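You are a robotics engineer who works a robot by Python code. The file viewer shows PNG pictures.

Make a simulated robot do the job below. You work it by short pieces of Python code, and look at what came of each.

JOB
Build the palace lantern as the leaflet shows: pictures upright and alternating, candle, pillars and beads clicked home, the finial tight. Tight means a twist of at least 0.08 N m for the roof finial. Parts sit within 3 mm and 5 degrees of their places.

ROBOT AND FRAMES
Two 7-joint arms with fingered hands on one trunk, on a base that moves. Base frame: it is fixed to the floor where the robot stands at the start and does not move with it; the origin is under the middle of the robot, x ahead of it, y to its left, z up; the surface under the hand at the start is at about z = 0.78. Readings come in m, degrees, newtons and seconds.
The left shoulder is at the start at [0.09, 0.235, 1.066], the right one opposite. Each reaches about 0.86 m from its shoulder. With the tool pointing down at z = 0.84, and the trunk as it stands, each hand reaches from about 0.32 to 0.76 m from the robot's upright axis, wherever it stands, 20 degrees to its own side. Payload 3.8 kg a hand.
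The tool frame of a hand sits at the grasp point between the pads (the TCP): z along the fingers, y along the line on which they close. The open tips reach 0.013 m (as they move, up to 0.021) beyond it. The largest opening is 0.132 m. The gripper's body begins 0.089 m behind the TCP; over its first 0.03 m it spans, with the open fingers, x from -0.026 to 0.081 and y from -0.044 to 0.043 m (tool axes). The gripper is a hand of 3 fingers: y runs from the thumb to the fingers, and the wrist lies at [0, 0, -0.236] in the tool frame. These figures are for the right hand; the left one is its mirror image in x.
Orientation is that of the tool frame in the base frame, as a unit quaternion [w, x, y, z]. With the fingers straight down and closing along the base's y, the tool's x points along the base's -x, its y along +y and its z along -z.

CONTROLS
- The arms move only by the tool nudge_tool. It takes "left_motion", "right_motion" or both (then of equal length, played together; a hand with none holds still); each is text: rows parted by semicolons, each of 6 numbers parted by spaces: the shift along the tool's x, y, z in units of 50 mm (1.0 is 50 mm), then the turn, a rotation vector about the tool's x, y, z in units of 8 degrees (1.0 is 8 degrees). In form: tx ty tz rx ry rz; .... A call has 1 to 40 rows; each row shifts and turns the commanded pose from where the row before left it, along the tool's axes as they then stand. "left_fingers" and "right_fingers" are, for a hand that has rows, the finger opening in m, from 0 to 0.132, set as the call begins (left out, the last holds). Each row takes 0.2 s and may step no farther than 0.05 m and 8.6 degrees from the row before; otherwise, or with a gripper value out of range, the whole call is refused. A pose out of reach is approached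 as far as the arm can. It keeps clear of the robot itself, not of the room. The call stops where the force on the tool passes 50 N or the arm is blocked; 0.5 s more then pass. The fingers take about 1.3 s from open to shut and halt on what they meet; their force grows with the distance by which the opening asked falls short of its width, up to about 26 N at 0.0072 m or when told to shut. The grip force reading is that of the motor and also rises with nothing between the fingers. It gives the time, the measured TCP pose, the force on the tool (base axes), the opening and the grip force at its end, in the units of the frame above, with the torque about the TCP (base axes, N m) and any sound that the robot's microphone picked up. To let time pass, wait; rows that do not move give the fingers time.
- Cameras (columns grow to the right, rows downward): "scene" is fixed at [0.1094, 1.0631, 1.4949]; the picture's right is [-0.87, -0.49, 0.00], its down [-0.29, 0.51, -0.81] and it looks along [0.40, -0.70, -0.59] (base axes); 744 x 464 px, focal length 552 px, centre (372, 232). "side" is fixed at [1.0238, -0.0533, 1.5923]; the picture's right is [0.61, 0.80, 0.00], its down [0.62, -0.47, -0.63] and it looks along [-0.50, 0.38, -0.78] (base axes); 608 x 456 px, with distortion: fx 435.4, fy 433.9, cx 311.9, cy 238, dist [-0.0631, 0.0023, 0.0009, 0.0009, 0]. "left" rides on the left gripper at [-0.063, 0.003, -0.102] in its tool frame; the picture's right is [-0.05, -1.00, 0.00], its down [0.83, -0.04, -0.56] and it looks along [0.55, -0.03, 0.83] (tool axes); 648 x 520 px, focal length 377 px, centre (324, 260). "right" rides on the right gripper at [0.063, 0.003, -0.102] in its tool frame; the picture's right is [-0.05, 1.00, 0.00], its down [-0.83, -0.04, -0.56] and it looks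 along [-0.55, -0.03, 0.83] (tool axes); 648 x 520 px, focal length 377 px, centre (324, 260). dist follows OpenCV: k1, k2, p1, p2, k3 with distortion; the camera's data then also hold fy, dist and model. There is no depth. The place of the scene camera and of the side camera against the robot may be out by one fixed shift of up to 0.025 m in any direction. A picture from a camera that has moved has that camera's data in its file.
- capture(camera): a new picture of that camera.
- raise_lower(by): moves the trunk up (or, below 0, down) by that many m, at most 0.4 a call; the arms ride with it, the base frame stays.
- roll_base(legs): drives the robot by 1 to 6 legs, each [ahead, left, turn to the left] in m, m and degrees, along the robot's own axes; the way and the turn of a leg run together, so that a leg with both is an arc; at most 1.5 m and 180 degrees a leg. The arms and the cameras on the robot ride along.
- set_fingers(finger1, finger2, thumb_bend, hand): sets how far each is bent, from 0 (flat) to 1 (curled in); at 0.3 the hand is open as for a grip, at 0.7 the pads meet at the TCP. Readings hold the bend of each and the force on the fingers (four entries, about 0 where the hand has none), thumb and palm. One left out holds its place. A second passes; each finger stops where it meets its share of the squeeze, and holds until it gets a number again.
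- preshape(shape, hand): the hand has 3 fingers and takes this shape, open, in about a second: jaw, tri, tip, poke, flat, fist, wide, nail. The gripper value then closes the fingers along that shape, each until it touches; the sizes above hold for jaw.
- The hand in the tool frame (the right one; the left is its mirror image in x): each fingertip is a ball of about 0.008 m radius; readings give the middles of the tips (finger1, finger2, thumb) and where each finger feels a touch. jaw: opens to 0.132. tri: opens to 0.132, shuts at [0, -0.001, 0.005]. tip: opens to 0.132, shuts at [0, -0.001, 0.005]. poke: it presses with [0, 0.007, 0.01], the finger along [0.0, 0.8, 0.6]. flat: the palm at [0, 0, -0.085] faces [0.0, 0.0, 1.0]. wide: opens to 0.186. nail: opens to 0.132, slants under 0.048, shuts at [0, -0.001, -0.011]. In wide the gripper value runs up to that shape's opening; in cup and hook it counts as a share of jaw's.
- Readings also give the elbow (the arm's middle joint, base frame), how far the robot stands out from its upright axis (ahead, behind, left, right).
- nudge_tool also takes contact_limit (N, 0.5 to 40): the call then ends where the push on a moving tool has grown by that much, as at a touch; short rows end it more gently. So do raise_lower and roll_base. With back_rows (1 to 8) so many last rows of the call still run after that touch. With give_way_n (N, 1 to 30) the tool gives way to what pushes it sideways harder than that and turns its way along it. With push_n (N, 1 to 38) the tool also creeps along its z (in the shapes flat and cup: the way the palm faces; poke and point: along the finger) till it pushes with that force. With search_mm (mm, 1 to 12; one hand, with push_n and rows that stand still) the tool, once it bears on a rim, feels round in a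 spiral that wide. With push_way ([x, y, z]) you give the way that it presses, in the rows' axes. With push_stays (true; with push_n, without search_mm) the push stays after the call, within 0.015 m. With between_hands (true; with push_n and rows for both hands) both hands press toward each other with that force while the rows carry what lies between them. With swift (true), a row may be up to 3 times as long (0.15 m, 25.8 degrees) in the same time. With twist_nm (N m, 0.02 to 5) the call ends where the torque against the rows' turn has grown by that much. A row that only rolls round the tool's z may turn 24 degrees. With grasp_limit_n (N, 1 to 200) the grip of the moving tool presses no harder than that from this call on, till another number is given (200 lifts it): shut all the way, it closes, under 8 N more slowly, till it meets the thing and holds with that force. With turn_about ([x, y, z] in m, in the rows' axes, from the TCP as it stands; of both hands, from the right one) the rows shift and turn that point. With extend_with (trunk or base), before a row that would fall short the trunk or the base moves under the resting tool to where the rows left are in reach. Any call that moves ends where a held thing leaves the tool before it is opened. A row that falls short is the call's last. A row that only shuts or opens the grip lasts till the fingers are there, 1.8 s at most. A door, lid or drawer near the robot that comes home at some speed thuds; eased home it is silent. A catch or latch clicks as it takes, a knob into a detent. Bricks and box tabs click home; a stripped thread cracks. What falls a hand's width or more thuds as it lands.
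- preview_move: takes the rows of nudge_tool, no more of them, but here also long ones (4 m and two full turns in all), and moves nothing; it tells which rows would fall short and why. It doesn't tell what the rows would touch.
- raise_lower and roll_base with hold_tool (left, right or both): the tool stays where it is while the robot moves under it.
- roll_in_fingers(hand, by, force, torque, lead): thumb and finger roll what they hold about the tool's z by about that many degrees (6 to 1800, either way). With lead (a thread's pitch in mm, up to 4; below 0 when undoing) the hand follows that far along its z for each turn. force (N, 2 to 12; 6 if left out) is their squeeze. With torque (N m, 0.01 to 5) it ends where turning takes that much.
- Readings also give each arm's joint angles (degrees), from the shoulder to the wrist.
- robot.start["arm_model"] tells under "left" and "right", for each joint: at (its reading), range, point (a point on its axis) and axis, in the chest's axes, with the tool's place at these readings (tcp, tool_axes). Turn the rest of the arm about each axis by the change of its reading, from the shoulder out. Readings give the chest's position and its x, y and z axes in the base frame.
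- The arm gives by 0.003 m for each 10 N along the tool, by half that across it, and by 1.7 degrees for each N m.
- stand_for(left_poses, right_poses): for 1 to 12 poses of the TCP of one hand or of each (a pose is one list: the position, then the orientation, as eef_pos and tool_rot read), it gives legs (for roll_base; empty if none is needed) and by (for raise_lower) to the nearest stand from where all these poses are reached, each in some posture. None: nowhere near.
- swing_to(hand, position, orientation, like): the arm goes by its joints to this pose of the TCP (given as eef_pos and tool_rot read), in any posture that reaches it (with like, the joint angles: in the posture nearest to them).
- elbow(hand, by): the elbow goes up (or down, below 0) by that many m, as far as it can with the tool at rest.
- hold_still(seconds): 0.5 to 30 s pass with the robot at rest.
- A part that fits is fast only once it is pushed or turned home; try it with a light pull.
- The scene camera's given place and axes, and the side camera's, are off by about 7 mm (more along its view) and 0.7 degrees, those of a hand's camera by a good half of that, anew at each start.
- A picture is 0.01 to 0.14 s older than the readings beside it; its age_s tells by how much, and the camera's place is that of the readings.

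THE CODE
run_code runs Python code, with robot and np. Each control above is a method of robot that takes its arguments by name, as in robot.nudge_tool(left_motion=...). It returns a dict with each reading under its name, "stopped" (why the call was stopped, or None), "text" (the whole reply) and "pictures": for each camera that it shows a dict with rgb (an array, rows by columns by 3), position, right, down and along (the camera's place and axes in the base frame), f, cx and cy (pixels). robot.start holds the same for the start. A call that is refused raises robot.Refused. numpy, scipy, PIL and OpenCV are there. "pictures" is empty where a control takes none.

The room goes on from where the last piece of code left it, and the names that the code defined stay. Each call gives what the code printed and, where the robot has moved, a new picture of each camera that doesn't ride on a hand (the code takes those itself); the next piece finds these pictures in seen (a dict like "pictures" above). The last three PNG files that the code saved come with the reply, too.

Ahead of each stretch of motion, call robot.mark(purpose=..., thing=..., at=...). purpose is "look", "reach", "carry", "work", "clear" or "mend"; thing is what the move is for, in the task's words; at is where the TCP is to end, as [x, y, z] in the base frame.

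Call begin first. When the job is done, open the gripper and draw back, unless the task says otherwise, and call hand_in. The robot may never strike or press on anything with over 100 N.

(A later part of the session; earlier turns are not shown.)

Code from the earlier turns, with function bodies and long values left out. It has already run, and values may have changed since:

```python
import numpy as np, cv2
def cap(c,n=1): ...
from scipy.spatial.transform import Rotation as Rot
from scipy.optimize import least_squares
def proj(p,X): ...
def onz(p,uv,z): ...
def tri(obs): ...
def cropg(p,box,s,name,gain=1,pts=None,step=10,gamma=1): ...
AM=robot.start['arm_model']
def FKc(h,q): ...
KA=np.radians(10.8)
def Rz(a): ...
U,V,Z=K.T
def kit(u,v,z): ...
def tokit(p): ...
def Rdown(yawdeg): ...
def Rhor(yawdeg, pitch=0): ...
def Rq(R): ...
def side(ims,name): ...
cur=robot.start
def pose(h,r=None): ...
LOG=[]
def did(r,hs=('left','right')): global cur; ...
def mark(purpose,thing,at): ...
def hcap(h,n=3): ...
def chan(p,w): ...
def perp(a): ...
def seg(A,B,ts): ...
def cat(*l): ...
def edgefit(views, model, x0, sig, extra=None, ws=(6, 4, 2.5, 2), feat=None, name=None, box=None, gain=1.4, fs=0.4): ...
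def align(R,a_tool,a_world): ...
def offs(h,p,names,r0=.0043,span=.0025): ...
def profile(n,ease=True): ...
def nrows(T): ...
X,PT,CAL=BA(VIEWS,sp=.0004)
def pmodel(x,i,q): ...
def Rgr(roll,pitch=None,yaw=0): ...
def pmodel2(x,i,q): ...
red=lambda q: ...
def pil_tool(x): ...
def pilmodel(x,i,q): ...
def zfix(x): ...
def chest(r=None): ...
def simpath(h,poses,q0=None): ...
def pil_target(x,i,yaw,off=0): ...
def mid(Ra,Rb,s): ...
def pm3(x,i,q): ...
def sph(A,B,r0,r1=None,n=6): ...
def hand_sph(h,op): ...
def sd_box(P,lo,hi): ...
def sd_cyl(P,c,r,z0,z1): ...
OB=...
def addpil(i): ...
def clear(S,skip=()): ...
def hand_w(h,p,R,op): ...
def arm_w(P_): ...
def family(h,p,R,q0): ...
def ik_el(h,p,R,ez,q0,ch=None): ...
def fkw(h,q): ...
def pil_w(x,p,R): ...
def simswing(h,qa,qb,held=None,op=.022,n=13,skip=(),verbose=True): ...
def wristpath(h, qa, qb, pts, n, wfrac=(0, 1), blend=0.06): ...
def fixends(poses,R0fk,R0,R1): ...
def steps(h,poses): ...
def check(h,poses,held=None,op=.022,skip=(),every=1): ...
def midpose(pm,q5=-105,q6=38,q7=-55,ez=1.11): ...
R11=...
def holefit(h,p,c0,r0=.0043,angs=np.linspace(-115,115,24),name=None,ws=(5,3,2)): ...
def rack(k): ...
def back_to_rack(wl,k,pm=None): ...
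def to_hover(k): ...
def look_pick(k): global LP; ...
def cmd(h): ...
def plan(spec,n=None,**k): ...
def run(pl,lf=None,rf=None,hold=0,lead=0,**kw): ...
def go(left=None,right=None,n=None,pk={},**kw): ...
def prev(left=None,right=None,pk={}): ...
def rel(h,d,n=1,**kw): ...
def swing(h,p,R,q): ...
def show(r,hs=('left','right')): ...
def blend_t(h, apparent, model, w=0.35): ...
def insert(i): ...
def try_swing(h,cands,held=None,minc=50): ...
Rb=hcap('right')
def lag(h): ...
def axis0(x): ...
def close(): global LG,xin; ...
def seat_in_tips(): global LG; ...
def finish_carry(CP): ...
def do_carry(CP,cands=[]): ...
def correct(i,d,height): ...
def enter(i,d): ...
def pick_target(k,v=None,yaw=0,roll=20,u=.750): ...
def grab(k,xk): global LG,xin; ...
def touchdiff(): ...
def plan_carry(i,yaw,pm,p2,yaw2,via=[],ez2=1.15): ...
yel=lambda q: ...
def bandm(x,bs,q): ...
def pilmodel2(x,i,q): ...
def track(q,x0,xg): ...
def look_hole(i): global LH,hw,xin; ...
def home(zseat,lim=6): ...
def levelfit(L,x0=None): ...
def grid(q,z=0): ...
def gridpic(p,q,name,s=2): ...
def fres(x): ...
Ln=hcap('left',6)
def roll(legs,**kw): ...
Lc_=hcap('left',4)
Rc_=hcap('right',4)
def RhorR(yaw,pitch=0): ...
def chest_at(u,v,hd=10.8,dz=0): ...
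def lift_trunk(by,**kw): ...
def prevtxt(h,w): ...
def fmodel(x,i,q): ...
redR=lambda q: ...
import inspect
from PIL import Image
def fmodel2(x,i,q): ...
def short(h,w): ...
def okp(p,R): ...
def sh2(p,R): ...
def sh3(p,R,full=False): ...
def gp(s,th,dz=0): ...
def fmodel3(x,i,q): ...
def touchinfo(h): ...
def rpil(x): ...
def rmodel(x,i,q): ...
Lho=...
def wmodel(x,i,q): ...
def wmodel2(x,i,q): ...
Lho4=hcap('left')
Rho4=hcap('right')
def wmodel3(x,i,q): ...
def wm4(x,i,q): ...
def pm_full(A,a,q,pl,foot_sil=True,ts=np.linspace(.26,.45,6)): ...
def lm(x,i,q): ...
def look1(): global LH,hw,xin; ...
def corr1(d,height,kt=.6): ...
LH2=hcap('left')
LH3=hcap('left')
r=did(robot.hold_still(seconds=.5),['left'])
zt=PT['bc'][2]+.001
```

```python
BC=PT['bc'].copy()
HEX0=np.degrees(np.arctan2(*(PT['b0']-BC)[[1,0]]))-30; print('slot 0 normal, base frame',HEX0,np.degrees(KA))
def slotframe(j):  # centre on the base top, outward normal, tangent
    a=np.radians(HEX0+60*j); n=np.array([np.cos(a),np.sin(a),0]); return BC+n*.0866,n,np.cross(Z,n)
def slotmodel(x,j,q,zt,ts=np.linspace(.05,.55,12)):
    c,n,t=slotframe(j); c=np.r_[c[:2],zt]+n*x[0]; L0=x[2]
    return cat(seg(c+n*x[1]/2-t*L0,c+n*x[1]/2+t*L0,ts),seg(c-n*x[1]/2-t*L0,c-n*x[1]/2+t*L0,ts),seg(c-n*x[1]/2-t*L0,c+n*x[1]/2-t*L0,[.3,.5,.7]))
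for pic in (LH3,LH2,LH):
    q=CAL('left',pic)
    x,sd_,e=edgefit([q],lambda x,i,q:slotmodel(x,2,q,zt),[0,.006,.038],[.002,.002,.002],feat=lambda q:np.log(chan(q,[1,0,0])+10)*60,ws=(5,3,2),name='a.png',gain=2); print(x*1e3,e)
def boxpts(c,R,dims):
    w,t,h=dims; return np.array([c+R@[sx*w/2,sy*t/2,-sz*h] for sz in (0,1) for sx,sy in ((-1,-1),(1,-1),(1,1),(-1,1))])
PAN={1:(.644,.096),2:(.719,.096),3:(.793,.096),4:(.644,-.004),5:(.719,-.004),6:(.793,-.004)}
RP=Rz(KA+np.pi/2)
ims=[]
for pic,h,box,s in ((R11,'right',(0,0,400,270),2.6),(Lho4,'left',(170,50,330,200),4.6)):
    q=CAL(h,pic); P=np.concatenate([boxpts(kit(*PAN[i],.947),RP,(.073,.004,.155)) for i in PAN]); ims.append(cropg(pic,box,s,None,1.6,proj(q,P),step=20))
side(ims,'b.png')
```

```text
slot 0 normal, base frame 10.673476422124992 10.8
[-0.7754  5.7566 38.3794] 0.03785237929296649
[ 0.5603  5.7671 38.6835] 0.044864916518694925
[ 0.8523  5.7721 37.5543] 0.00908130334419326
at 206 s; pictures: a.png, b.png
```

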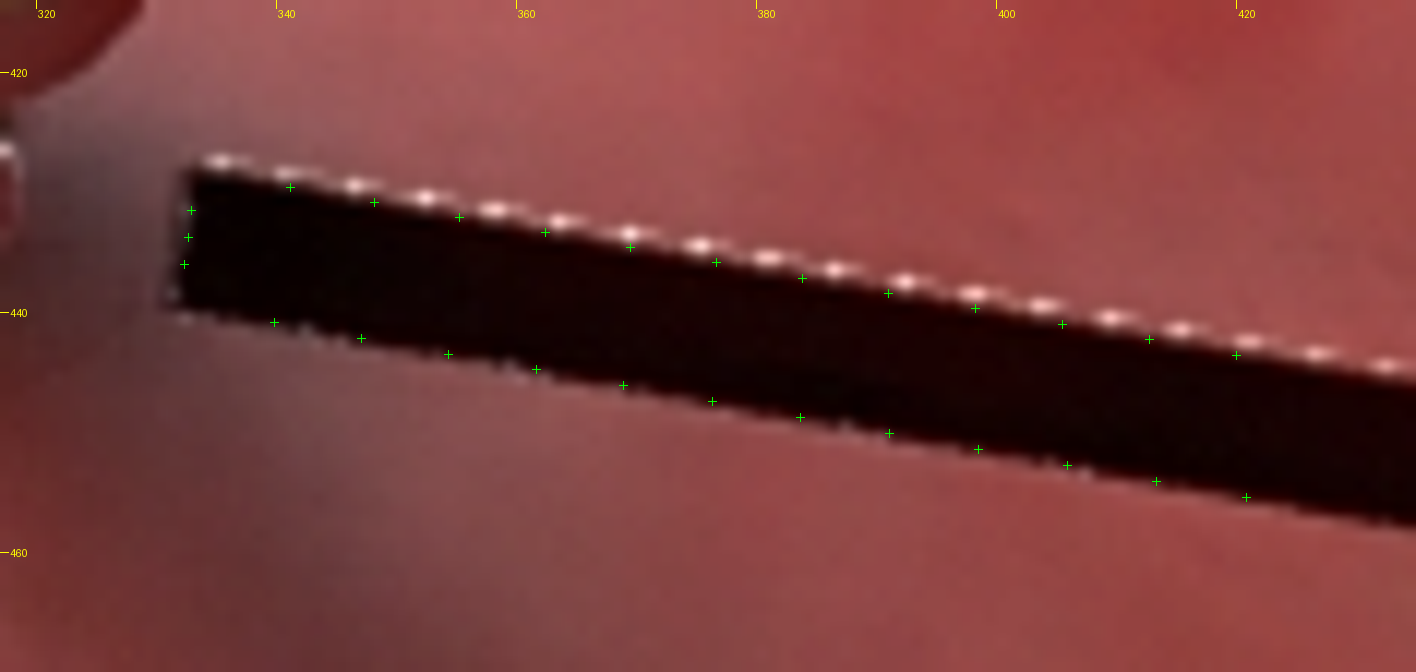

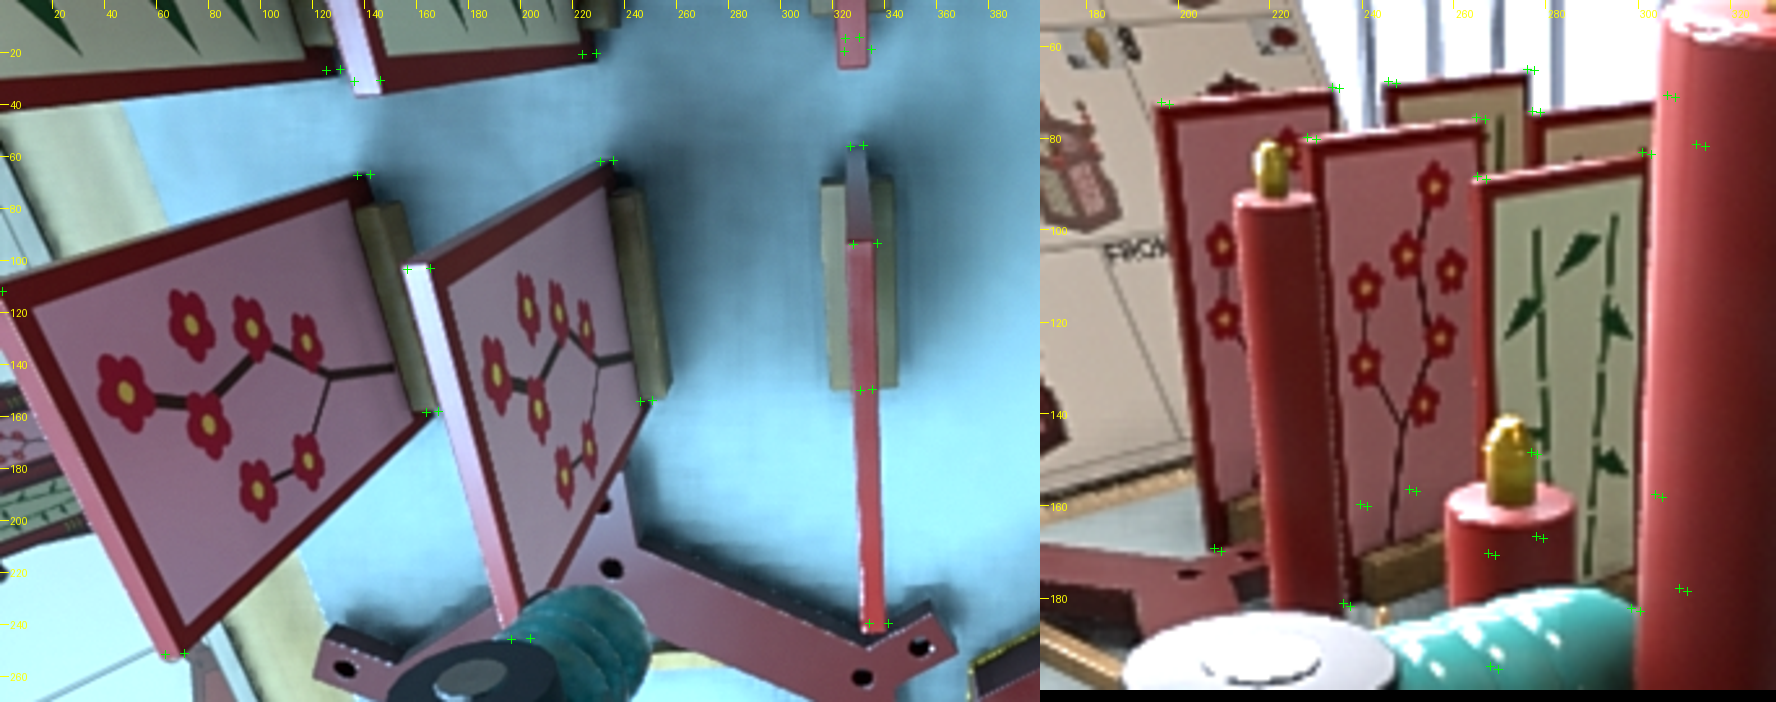

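```python
def P7(p,R): return [float(v) for v in p]+Rq(R)
def Rslot(j,k=0): return Rdown(-90+[0,60,-60,0,60,-60][j]+180*k)
ps=[P7(kit(*PAN[i],z),Rdown(-90)) for i in (3,6) for z in (.907,1.10)]+[P7(np.r_[slotframe(j)[0][:2],z],Rslot(j)) for j in (1,2,3,4) for z in (.925,1.10)]
r=robot.stand_for(right_poses=ps); print({k:v for k,v in r.items() if k!='pictures'} if r else r)
for L in LOG:
    if 'chest position' in L and L['time_s'] in (182.2,175.4,206.4): 
        x,y,hd=L['robot x, y, heading']; cp=np.array(L['chest position']); ca=np.array(L['chest axes']).T
        print(L['time_s'],Rz(-np.radians(hd))@(cp-[x,y,0]),np.degrees(np.arcsin(-ca[2,0])),L['stands out'],Rz(-np.radians(hd))@(cp+ca@np.array(AM['right']['point'][1])-[x,y,0]))
print([ (L['time_s'],tokit([*L['robot x, y, heading'][:2],0])[:2].round(3),L['stands out'],L['trunk travel left (down, up)']) for L in LOG[::12]])
side([cropg(Lho,(150,250,500,520),2.3,None,2.6,step=50),cropg(Rho4,(150,100,500,520),1.8,None,2.6,step=50)],'a.png')
side([cropg(p,(0,0,648,520),.9,None,1.8,step=100) for p in (Ln,Lc_,Rc_)],'b.png')
```

```text
{'stopped': None, 'text': 'legs: [[0.45, -0.075, 0.0], [0.0, 0.0, 30.0]]\nby: 0.1', 'legs': [[0.45, -0.075, 0.0], [0.0, 0.0, 30.0]], 'by': 0.1}
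175.4 [ 0.1002 -0.0026  0.8242] 43.0785207666977 [0.526, 0.305, 0.606, 0.538] [ 0.148  -0.2364  0.8198]
182.2 [ 0.0445 -0.0034  1.0606] 28.001845348822844 [0.526, 0.28, 0.592, 0.621] [ 0.0918 -0.2372  1.0687]
206.4 [ 0.0452 -0.0021  1.0629] 27.88510184085195 [0.8, 0.28, 0.456, 0.476] [ 0.0924 -0.236   1.0711]
[(1.3, array([-0.002, -0.003]), [0.509, 0.28, 0.598, 0.31], [-0.364, 0.118]), (19.9, array([0.089, 0.273]), [0.761, 0.28, 0.315, 0.455], [-0.362, 0.119]), (45.2, array([0.089, 0.273]), [0.759, 0.28, 0.332, 0.455], [-0.361, 0.121]), (70.6, array([0.089, 0.273]), [0.625, 0.28, 0.595, 0.455], [-0.361, 0.121]), (92.5, array([0.089, 0.273]), [0.625, 0.28, 0.539, 0.455], [-0.364, 0.118]), (115.8, array([0.089, 0.273]), [0.625, 0.28, 0.564, 0.456], [-0.364, 0.118]), (133.0, array([0.089, 0.273]), [0.749, 0.28, 0.436, 0.456], [-0.364, 0.117]), (154.4, array([-0.27 ,  0.275]), [0.625, 0.28, 0.613, 0.456], [-0.364, 0.117]), (191.9, array([-0.27 ,  0.275]), [0.614, 0.28, 0.591, 0.362], [-0.363, 0.119])]
at 206 s; pictures: scene, side, a.png, b.png
```

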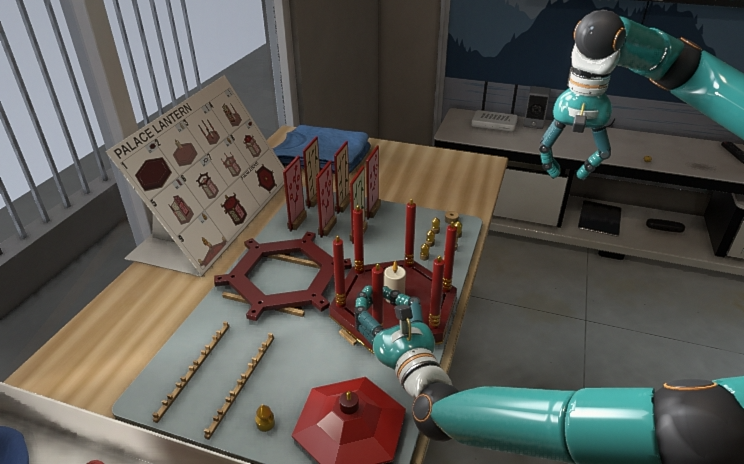

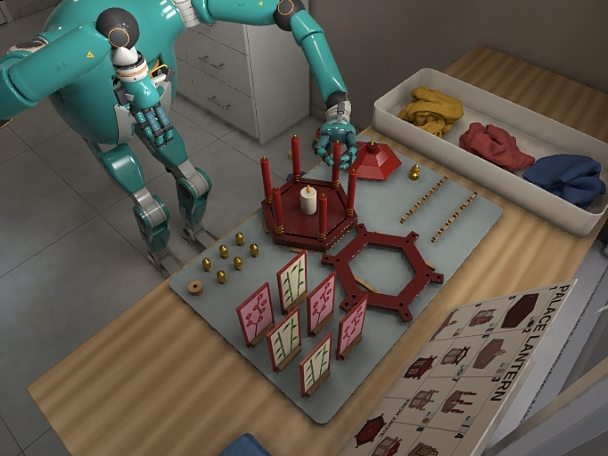

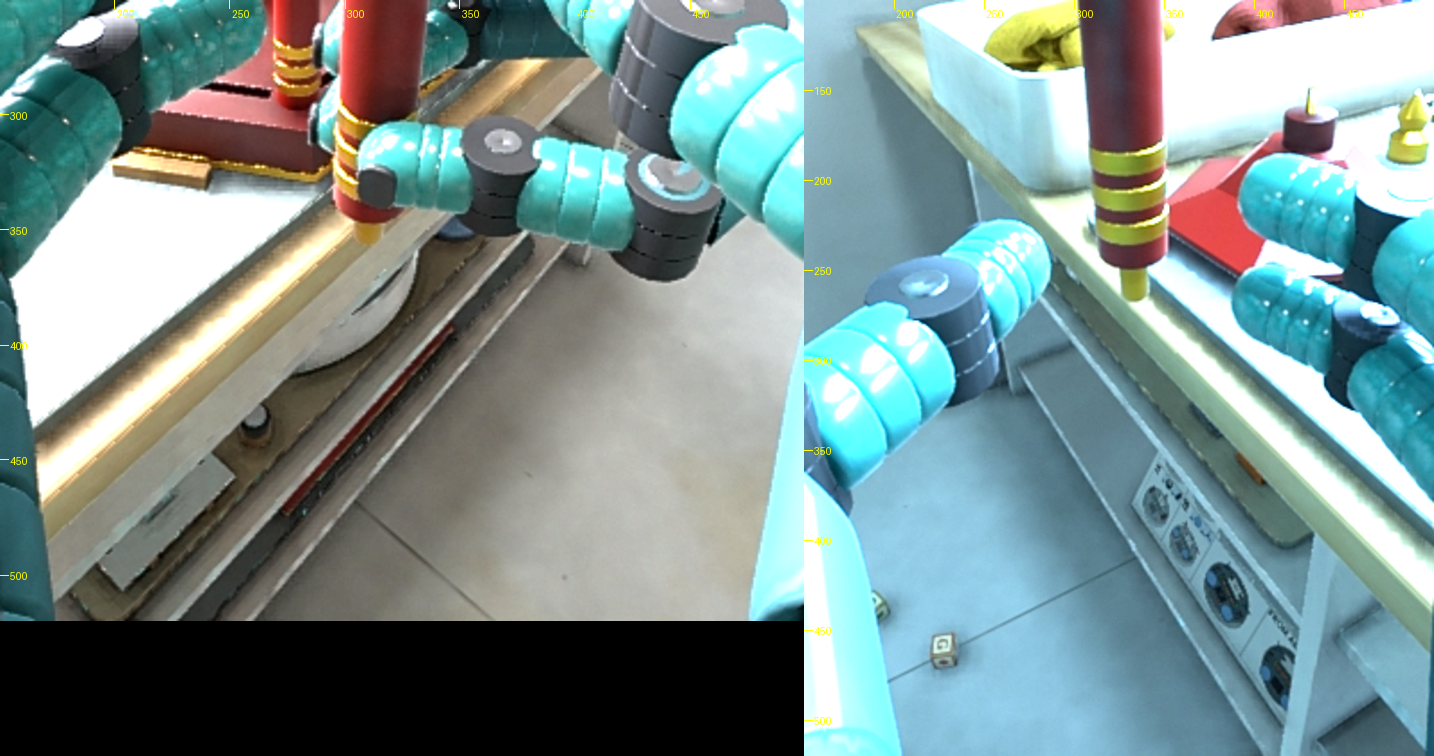

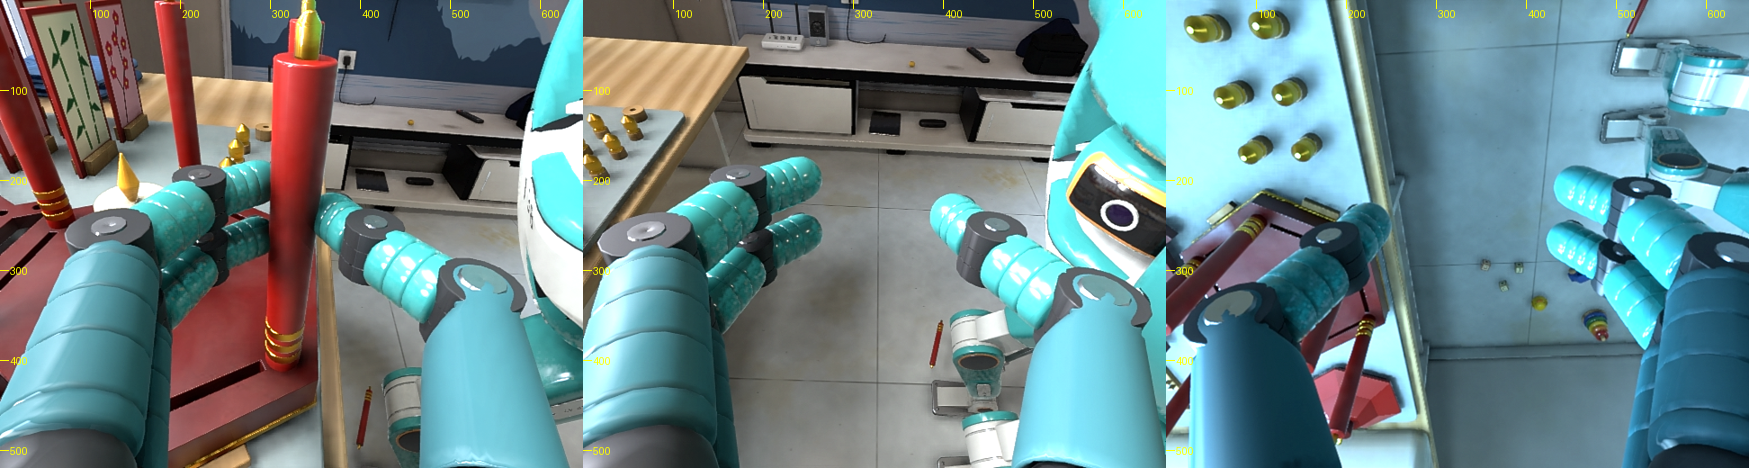

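```python
qa=CAL('right',Rho4); qb=CAL('left',Lho)
print('legs',tokit(onz(qa,(150+(1015-804)/1.8,100+392/1.8),0)).round(3),tokit(onz(qb,(150+586/2.3,250+265/2.3),0)).round(3))
for z in (.05,.1,.15,.2):
    print(z,[tokit(onz(qa,(150+(x-804)/1.8,100+y/1.8),z))[:2].round(3) for x,y in ((1022,368),(1262,750))],[tokit(onz(qb,(150+x/2.3,250+y/2.3),z))[:2].round(3) for x,y in ((560,245),(250,618))])
side([cropg(Rho4,(230,260,470,520),3.2,None,3,step=20),cropg(Lho,(230,300,450,520),3.6,None,3,step=20)],'a.png')
```

```text
legs [0.508 1.419 0.   ] [ 0.507 -0.372  0.   ]
0.05 [array([0.535, 1.427]), array([0.529, 0.583])] [array([ 0.542, -0.336]), array([0.535, 0.305])]
0.1 [array([0.52 , 1.367]), array([0.513, 0.568])] [array([ 0.526, -0.292]), array([0.52 , 0.317])]
0.15 [array([0.504, 1.306]), array([0.498, 0.553])] [array([ 0.51 , -0.247]), array([0.504, 0.33 ])]
0.2 [array([0.488, 1.245]), array([0.482, 0.537])] [array([ 0.494, -0.203]), array([0.488, 0.342])]
at 206 s; pictures: a.png
```

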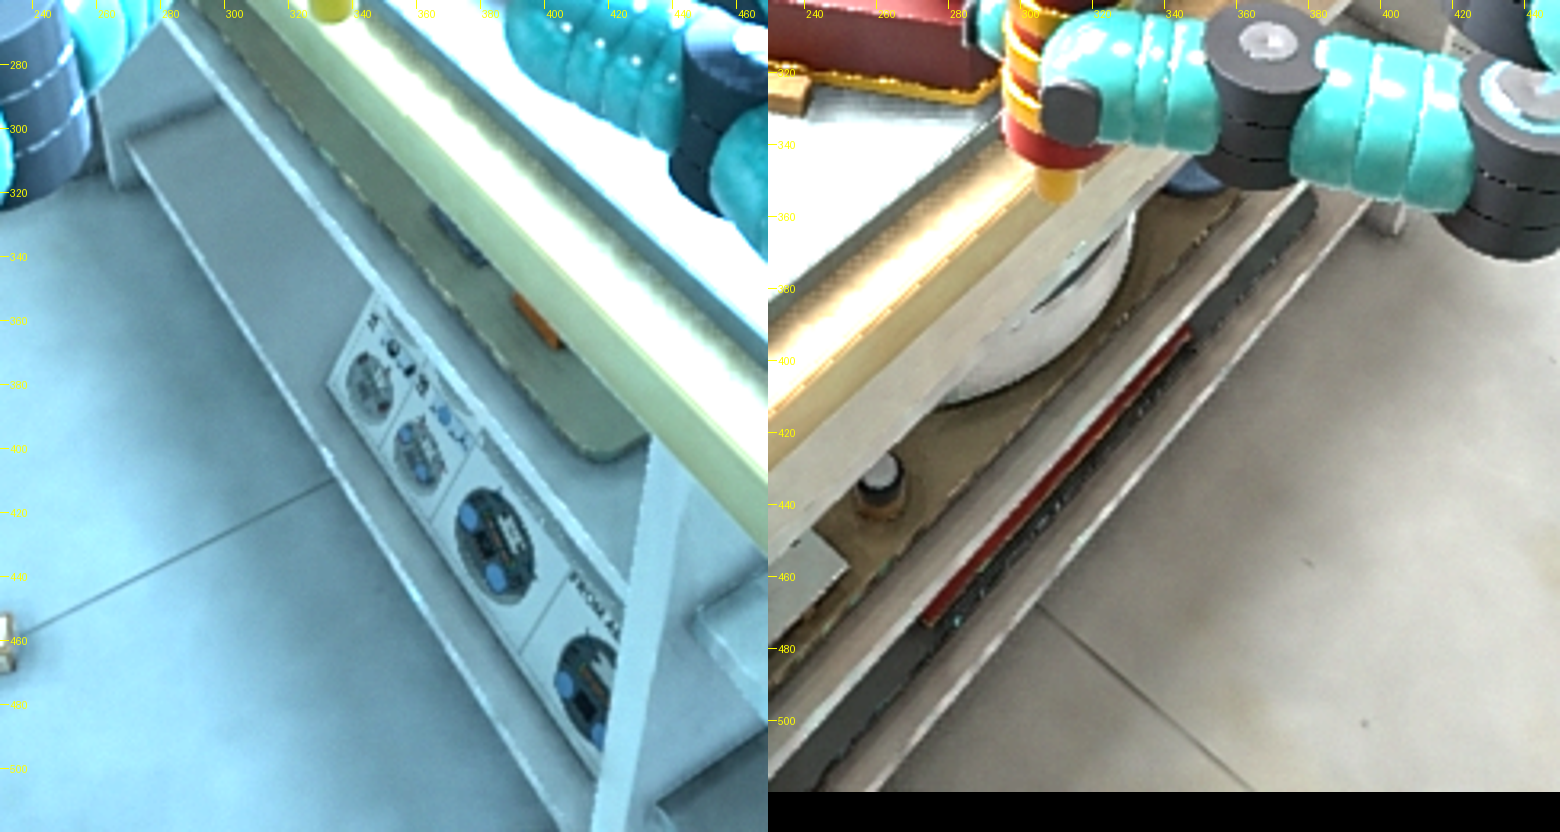

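```python
def chest2(u,v,hd,dz):
    Rh=Rz(KA+np.radians(hd)); pit=np.radians(28-63*dz)
    return kit(u,v,0)+Rh@[.0445-.235*dz,-.002,1.061+dz],Rh@Rot.from_rotvec([0,pit,0]).as_matrix()
def best_ik(h,p,R,q0,ch):
    cp,ca=ch; lo,hi=np.array(AM[h]['range']).T; pc=ca.T@(p-cp); Rc_=ca.T@R
    def f(q):
        a,B,_,_=FKc(h,q); m=np.minimum(q-lo,hi-q)
        return np.r_[(a-pc)*1000,Rot.from_matrix(B@Rc_.T).as_rotvec()*300,np.clip(30-m,0,None)*.01]
    r=least_squares(f,np.clip(q0,lo+.1,hi-.1),bounds=(lo,hi),max_nfev=25); q=r.x
    return q,np.linalg.norm(r.fun[:6]),np.minimum(q-lo,hi-q).min(),cp+FKc(h,q)[2]@ca.T
keys=[(kit(*PAN[i],z),Rdown(-90)) for i in (3,6,4) for z in (.907,1.10)]+[(np.r_[slotframe(j)[0][:2],z],Rslot(j)) for j in (1,2,3,4,5) for z in (.925,1.10)]
q0=np.array(cur['right_joint angles'])
import time; t0=time.time()
for su,sv,hd,dz in [(.15,.27,0,.1),(.15,.2,0,.1),(.15,.22,15,.1),(.15,.28,15,.1),(.14,.22,30,.1),(.14,.3,30,.1),(.15,.22,15,.06)]:
    ch=chest2(su,sv,hd,dz); o=[]
    for p,R in keys:
        q_,e,m,P_=best_ik('right',p,R,q0,ch); o.append(round(m) if e<1 else -round(e))
    ql,e,m,P_=best_ik('left',kit(.44,.48,.93),Rhor(-52),np.array(cur['left_joint angles']),ch)
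    print(su,sv,hd,dz,o,'left',ql.round(0),round(e,1),round(m))
print(time.time()-t0)
```

```text
0.15 0.27 0 0.1 [27, 9, 27, 8, 27, 15, 39, 25, 14, 18, 18, 25, 12, 18, 23, 28] left [  63.  100. -118.  136. -119.  -61. -114.] 0.0 8
0.15 0.2 0 0.1 [28, 12, 28, 12, 27, 15, 33, 24, 16, 18, 31, 25, 23, 25, 24, 25] left [  61.  106. -117.  126. -128.  -68.  -99.] 0.0 18
0.15 0.22 15 0.1 [26, 10, 27, 12, 26, 13, 39, 23, 10, 12, 16, 24, 7, 14, 11, 20] left [  79.   93. -117.  125. -128.  -53.  -92.] 0.0 19
0.15 0.28 15 0.1 [26, 10, 27, 13, 28, 13, 34, 23, 4, 10, 5, 13, -2, 3, 13, 21] left [  80.   86. -119.  132. -115.  -49. -108.] 0.0 12
0.14 0.22 30 0.1 [29, 8, 38, 11, 18, 21, 30, 20, 2, 5, 5, 13, -12, 6, 3, 13] left [  96.   74. -122.  115. -126.  -51.  -83.] 0.0 25
0.14 0.3 30 0.1 [35, 11, 41, 12, 19, 14, 19, 11, 3, 2, -35, 1, -54, -4, 0, 9] left [  95.   66. -120.  124. -109.  -44. -103.] 0.0 20
0.15 0.22 15 0.06 [23, 5, 24, 8, 24, 7, 34, 18, 8, 9, 14, 20, 6, 9, 12, 20] left [  86.  102. -117.  132. -130.  -50.  -88.] 0.0 12
5.104781627655029
at 206 s; pictures: none, as the robot has not moved
```

```python
pc,Rc=cmd('left'); LV=(kit(.452,.492,.935),Rhor(-60))
w=[(pc-Rc[:,2]*.035,Rc,.02),LV]
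print(prevtxt('left',w)); pl=plan({'left':w}); check('left',pl['left'],None,.04,every=1)
mark('clear','pillar',LV[0])
r=go(left=w,lf=.04,lead=3)
Lv0=hcap('left'); Image.fromarray(Lv0['rgb']).resize((1296,1040)).save('a.png')
```

```text
(5, 'every row is in reach')
0 [0.495 0.409 0.912] [ 112.   58. -118.   64. -109.  -46.  -54.] e0 el1.08 (11, 'pil1') (81, 'tray') 
1 [0.482 0.426 0.913] [ 112.   61. -118.   68. -109.  -46.  -55.] e0 el1.08 (22, 'pil1') (70, 'tray') 
2 [0.467 0.458 0.923] [ 114.   64. -122.   67. -115.  -53.  -48.] e0 el1.09 (41, 'roof') (47, 'tray') 
3 [0.455 0.484 0.932] [ 114.   66. -124.   63. -120.  -59.  -43.] e0 el1.09 (39, 'roof') (40, 'tray') 
4 [0.452 0.492 0.935] [ 114.   66. -125.   62. -121.  -61.  -42.] e0 el1.09 (40, 'tray') (41, 'tray') 
t 210.1 stopped: 
  left kit [0.4514 0.4913 0.9344] F [-0.4, -0.6, -0.1] T [0.0, -0.03, -0.04] open 0.0412 grip 0.0 q [115, 66, -126, 62, -120, -62, -42]
   lag left [-0.6 -0.7 -0.6] [-0.    0.   -0.09]
at 210 s; pictures: scene, side, a.png
```

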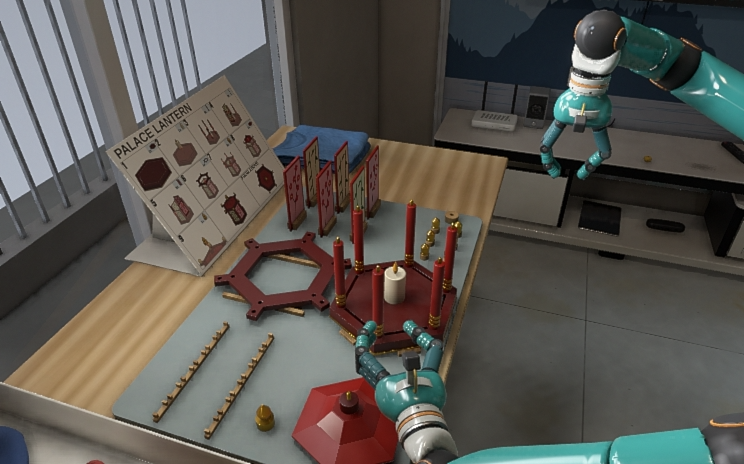

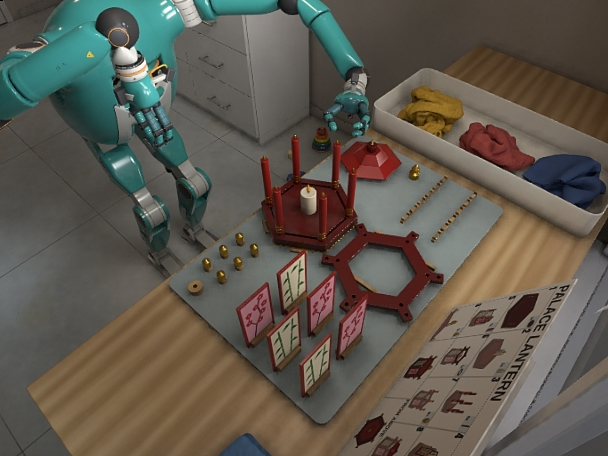

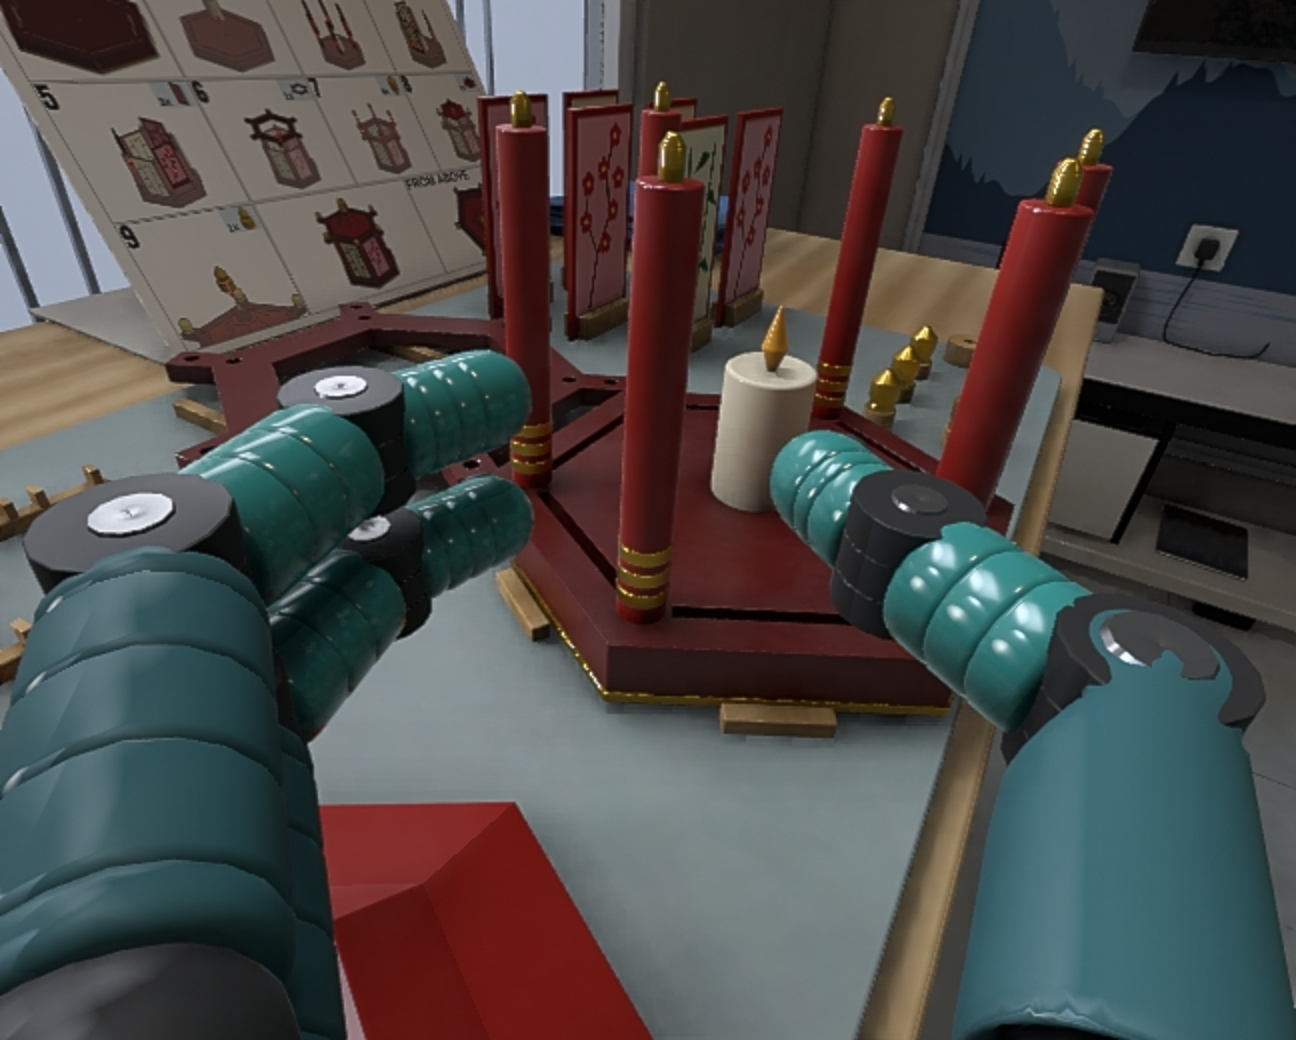

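```python
x,y,hd=cur['robot x, y, heading']; dxy=Rz(-np.radians(hd))@(kit(.148,.20,0)-[x,y,0]); print(dxy)
mark('reach','bamboo panel',pose('right')[0]+kit(.148,.2,0)-[x,y,0])
r=roll([[dxy[0],dxy[1],0]],hold_tool='left')
if r['stopped'] is None:
    r=lift_trunk(.1,hold_tool='both')
Rp0=hcap('right'); Lv1=hcap('left'); side([Image.fromarray(Rp0['rgb']),Image.fromarray(Lv1['rgb'])],'a.png')
```

```text
[ 0.4183 -0.0736  0.    ]
t 219.0 stopped: 
  left kit [0.4475 0.4912 0.9362] F [0.1, -0.6, 0.6] T [-0.01, 0.02, 0.04] open 0.0412 grip 0.0 q [107, 139, -132, 132, -160, -60, -55]
  right kit [0.6523 0.0244 1.0292] F [0.2, 0.1, -0.9] T [-0.01, 0.0, 0.01] open 0.0305 grip 0.1 q [124, 65, -62, 94, 107, -109, 62]
robot kit [0.143 0.199] 10.6 stands out [0.57, 0.28, 0.59, 0.476]
t 221.8 stopped: 
  left kit [0.4477 0.4909 0.934 ] F [0.9, -0.4, 0.4] T [0.01, -0.01, 0.01] open 0.0412 grip 0.2 q [87, 99, -146, 116, -132, -72, -89]
  right kit [0.6524 0.0252 1.0277] F [0.7, 0.0, 0.5] T [-0.02, -0.01, -0.02] open 0.0305 grip 0.1 q [102, 59, -71, 92, 100, -94, 56]
chest [0.146 0.199 1.164] pitch 13.2 [-0.461, 0.02] [0.57, 0.28, 0.616, 0.469]
at 222 s; pictures: scene, side, a.png
```

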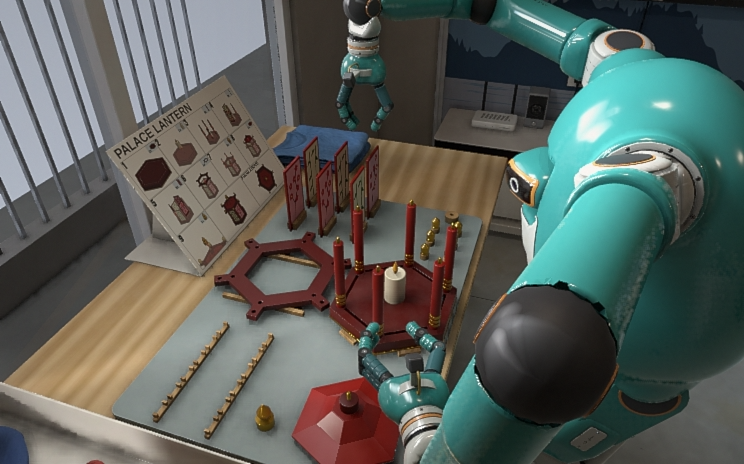

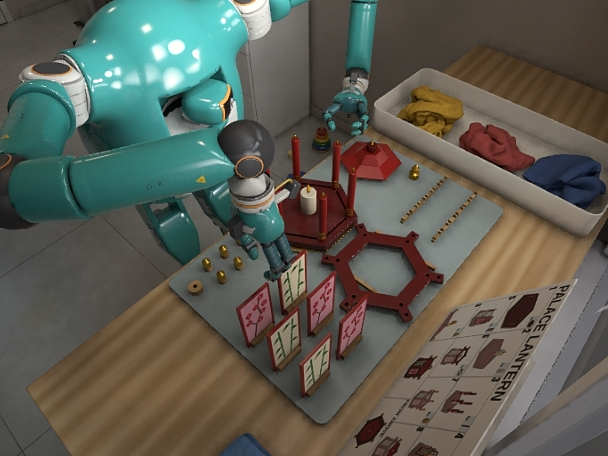

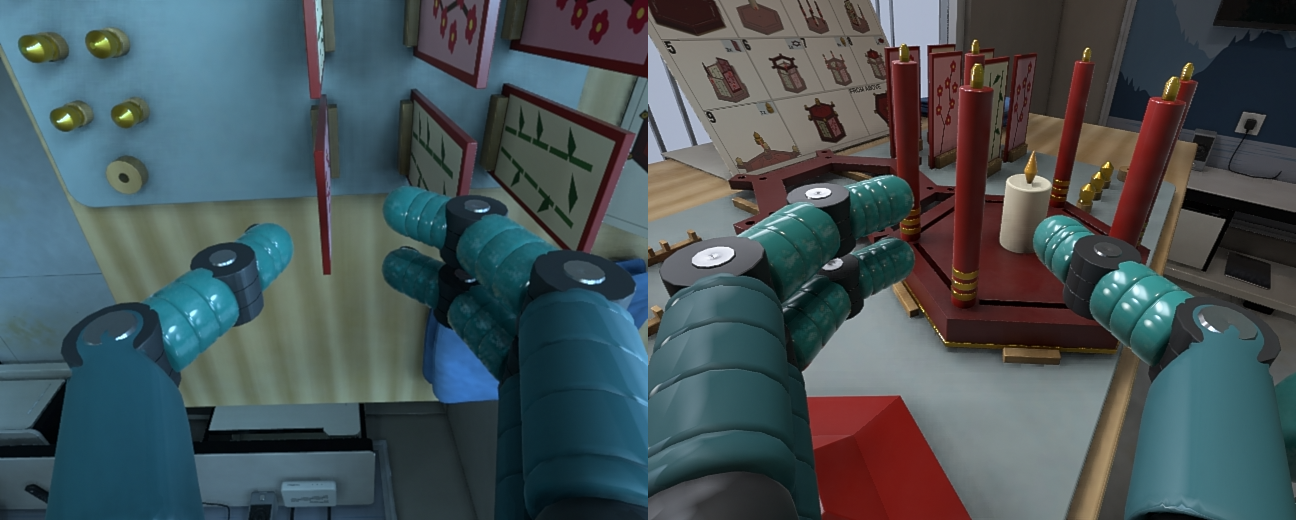

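```python
Sp=cap('scene',2); Dp=cap('side',2); qs=CAL('scene',Sp); qd=CAL('side',Dp)
print('head front',tokit(tri([(qs,(508,182)),(qd,(228,103))])[0] if isinstance(tri([(qs,(508,182)),(qd,(228,103))]),tuple) else tri([(qs,(508,182)),(qd,(228,103))])))
cp,ca=chest(); print('shoulder',tokit(cp+ca@np.array(AM['right']['point'][1])))
for i in (1,3,6):
    print(i,prevtxt('right',[(kit(*PAN[i],1.0),Rdown(-90)),(kit(*PAN[i],.907),Rdown(-90)),(kit(*PAN[i],1.10),Rdown(-90))]))
for j in range(6):
    c=slotframe(j)[0]
    print('slot',j,prevtxt('right',[(kit(*PAN[1],1.10),Rdown(-90)),(np.r_[c[:2],1.10],Rslot(j)),(np.r_[c[:2],.925],Rslot(j))]))
side([cropg(Sp,(400,60,744,464),2.2,None,1.4,step=50),cropg(Dp,(0,0,330,330),2.6,None,1.4,step=50)],'a.png')
```

```text
head front [0.3295 0.2453 1.0732]
shoulder [ 0.1893 -0.0351  1.1834]
1 (10, 'every row is in reach')
3 (11, 'right hand would fall short: row 9, 10 (row 9: the arm is stretched; short by 0.024 m and 0.0 degrees; no clear posture reaches the last pose from here; it does with the base 0.1 m ahead and 0.0 to the left; it does with the tool turned by [3.0, -15.0, 0.0] degrees about the base axes; with extend_with the robot looks for a place from which the rows are in reach)')
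6 (11, 'every row is in reach')
slot 0 (12, 'every row is in reach')
slot 1 (15, 'every row is in reach')
slot 2 (15, 'every row is in reach')
slot 3 (14, 'every row is in reach')
slot 4 (15, 'every row is in reach')
slot 5 (15, 'every row is in reach')
at 222 s; pictures: scene, side, a.png
```

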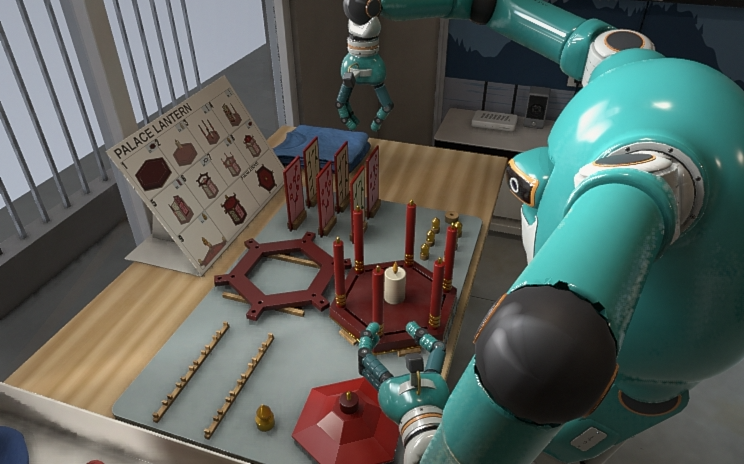

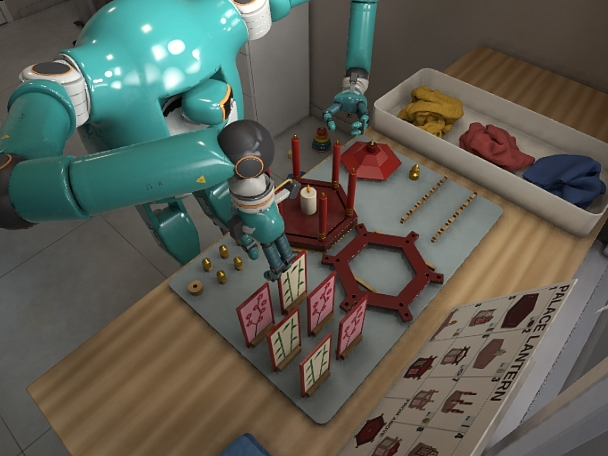

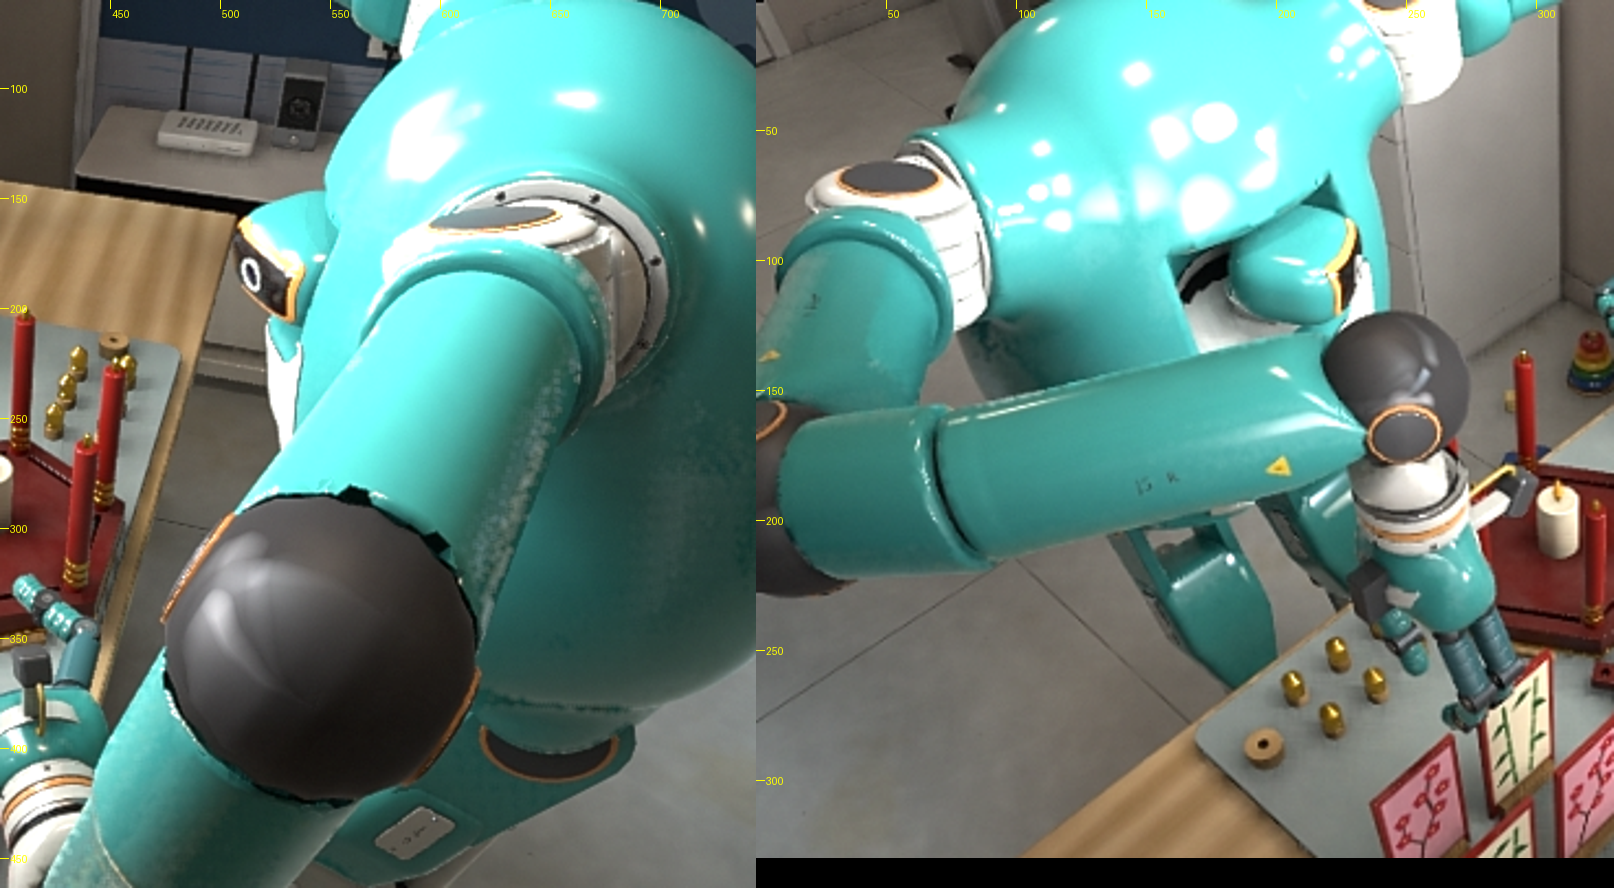

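```python
import cv2
def box_edges(q,c,R,dims,n=(7,2,9),which=None,sil_only=False):
    # c: centre of the top edge; R columns: length, normal, up
    w,t,h=dims; half=np.array([w/2,t/2,h/2]); ctr=c-R[:,2]*h/2; cam=R.T@(q['position']-ctr); P=[];T=[];ID=[]
    for ax in (0,2,1):
        o=[k for k in range(3) if k!=ax]
        for s0 in (-1,1):
            for s1 in (-1,1):
                v0=s0*cam[o[0]]>half[o[0]]; v1=s1*cam[o[1]]>half[o[1]]
                if not(v0 or v1) or (sil_only and v0 and v1): continue
                for s in (np.linspace(-.9,.9,n[ax]) if ax!=1 else np.linspace(-.3,.3,n[ax])):
                    p=np.zeros(3); p[ax]=s*half[ax]; p[o[0]]=s0*half[o[0]]; p[o[1]]=s1*half[o[1]]
                    P.append(p);T.append(np.eye(3)[ax]); ID.append(v0 and v1)
    return np.array(P)/half,np.array(T),np.array(ID)
def box_world(Pn,T,c,R,dims):
    half=np.array(dims)/2; return c-R[:,2]*half[2]+(Pn*half)@R.T,T@R.T
def hit_box(o,P,c,R,dims,m=.001):
    half=np.array(dims)/2+m; ctr=c-R[:,2]*dims[2]/2; a=R.T@(o-ctr); d=(P-o)@R; d=np.where(np.abs(d)<1e-12,1e-12,d)
    t0=(-half-a)/d; t1=(half-a)/d; lo=np.minimum(t0,t1).max(1); hi=np.maximum(t0,t1).min(1); return (lo<hi)&(lo<1)&(hi>0)
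def hit_cyl(o,P,c,r,z0,z1):
    d=P-o; e=o[:2]-c[:2]; A=(d[:,:2]**2).sum(1); B=d[:,:2]@e; C=e@e-r*r; D=B*B-A*C; s=np.sqrt(np.maximum(D,0))
    lo=(-B-s)/A; hi=(-B+s)/A; ta=(z0-o[2])/d[:,2]; tb=(z1-o[2])/d[:,2]
    lo=np.maximum(lo,np.minimum(ta,tb)); hi=np.minimum(hi,np.maximum(ta,tb)); return (D>0)&(lo<hi)&(lo<1)&(hi>0)
def handmask(q,grow=5):
    a=cv2.GaussianBlur(q['rgb'].astype(np.float32),(0,0),1); m=((a[...,1]>a[...,0]*1.55+6)&(a[...,2]>a[...,0]*1.55+6)&(a[...,2]>a[...,1]*.7)).astype(np.uint8)
    if q.get('h')=='right': m=((a[...,1]>a[...,0]*2.1+6)&(a[...,2]>a[...,0]*2.1+6)).astype(np.uint8)
    return cv2.dilate(m,np.ones((2*grow+1,2*grow+1),np.uint8))>0
def hand_occ(q,P,h,r=None):
    r=r or cur; S=hand_w(h,*pose(h,r),r[h+'_opening']); o=q['position']; d=P-o; L=np.linalg.norm(d,axis=1); d=d/L[:,None]
    S=S[np.linalg.norm(S[:,:3]-o,axis=1)>S[:,3]+.012]; e=S[:,:3]-o; t=d@e.T; dist2=(e**2).sum(1)[None]-t**2
    return ((dist2<S[:,3]**2)&(t>0)&(t<L[:,None]+.003)).any(1)
PD=np.array([.0745,.0046,.155])
PANP={i:(kit(*PAN[i],.947),RP.copy()) for i in PAN}
def visible(q,P,skip=(),pill=range(6),mask=True):
    o=q['position']; bad=np.zeros(len(P),bool)
    for i,(c,R) in PANP.items():
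        if i not in skip: bad|=hit_box(o,P,c,R,PD,.0015)
    for i in pill:
        if f'pil{i}' not in skip: bad|=hit_cyl(o,P,PT[f'b{i}'],.0105,.8216,.964)|hit_cyl(o,P,PT[f'b{i}'],.005,.96,.976)
    bad|=hit_cyl(o,P,BC,.021,.8216,.884)|hit_cyl(o,P,BC,.007,.88,.91)
    uv=proj(q,P); H,W=q['rgb'].shape[:2]; bad|=(uv[:,0]<4)|(uv[:,0]>W-5)|(uv[:,1]<4)|(uv[:,1]>H-5)|((P-o)@q['along']<.01)
    if mask:
        if 'hm' not in q: q['hm']=handmask(q)
        bad|=q['hm'][np.clip(uv[:,1].astype(int),0,H-1),np.clip(uv[:,0].astype(int),0,W-1)]
    return ~bad
def rackfit(i,views,name=None,dims=False,ws=(5,3,2),shift=False):
    c0,R0=PANP[i]; E=[]
    for q in views:
        Pn,T,inner=box_edges(q,c0,R0,PD); P=box_world(Pn,T,c0,R0,PD)[0]; ok=visible(q,P,(i,))&(P[:,2]>.815)&~(inner&(np.abs(T[:,2])>.5)); E.append((Pn[ok],T[ok]))
    views=[q for q,e in zip(views,E) if len(e[0])>2]; E=[e for e in E if len(e[0])>2]
    def un(x): return c0+x[:3],R0@Rot.from_rotvec([x[3],0,x[4]]).as_matrix(),PD+[x[5],x[6],0]
    x,sd_,e=edgefit(views,lambda x,k,q:box_world(*E[k],*un(x)),np.zeros(7),[.003,.003,.001,.02,.02]+([.002,.001] if dims else [1e-5,1e-5]),ws=ws,name=name,gain=1.8)
    c,R,d=un(x); print(i,'top',tokit(c).round(4),'lean,yaw',np.degrees([np.arcsin(R[:,2]@U),np.arctan2(-R[:,0]@U,R[:,0]@V)]).round(2),'dims',(d*1e3).round(2),'sd',(sd_*1e3).round(2),round(e,2),[len(e[0]) for e in E]); return c,R,d
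VP=[CAL('right',Rp0),CAL('right',R11),CAL('left',Lv1),CAL('left',Lv0)]
for i in PAN: c,R,d=rackfit(i,VP,{2:'a.png',5:'b.png',1:'c.png'}.get(i),True)
```

```text
1 top [0.6451 0.0981 0.9443] lean,yaw [ 0.2 -0.3] dims [ 76.7   5.1 155. ] sd [0.1  0.16 0.19 2.05 4.19 0.29 0.14] 0.25 [16, 34, 21, 21]
2 top [0.7208 0.0962 0.9447] lean,yaw [ 1.12 -0.53] dims [ 75.14   4.6  155.  ] sd [0.15 0.2  0.26 3.11 3.9  0.42 0.18] 0.41 [16, 29, 29, 29]
3 top [0.7956 0.0957 0.9451] lean,yaw [ 0.45 -0.17] dims [ 76.5    4.77 155.  ] sd [0.2  0.14 0.22 4.66 4.25 0.36 0.19] 0.32 [8, 30, 29, 28]
4 top [ 0.6447 -0.0009  0.9442] lean,yaw [1.88 0.2 ] dims [ 71.66   4.72 155.  ] sd [0.15 0.63 0.25 2.53 3.35 1.28 0.18] 0.37 [34, 4, 34, 34]
5 top [ 0.7197 -0.003   0.9444] lean,yaw [ 3.04 -0.45] dims [ 74.37   6.15 155.  ] sd [ 0.4   0.33  0.38  5.27 13.57  0.72  0.37] 0.44 [21, 12, 11, 13]
6 top [ 0.7921 -0.0031  0.945 ] lean,yaw [-0.12  0.15] dims [ 74.35   3.6  155.  ] sd [0.21 0.21 0.22 3.81 5.21 0.43 0.18] 0.13 [34, 7, 20, 20]
at 222 s; pictures: c.png, a.png, b.png
```

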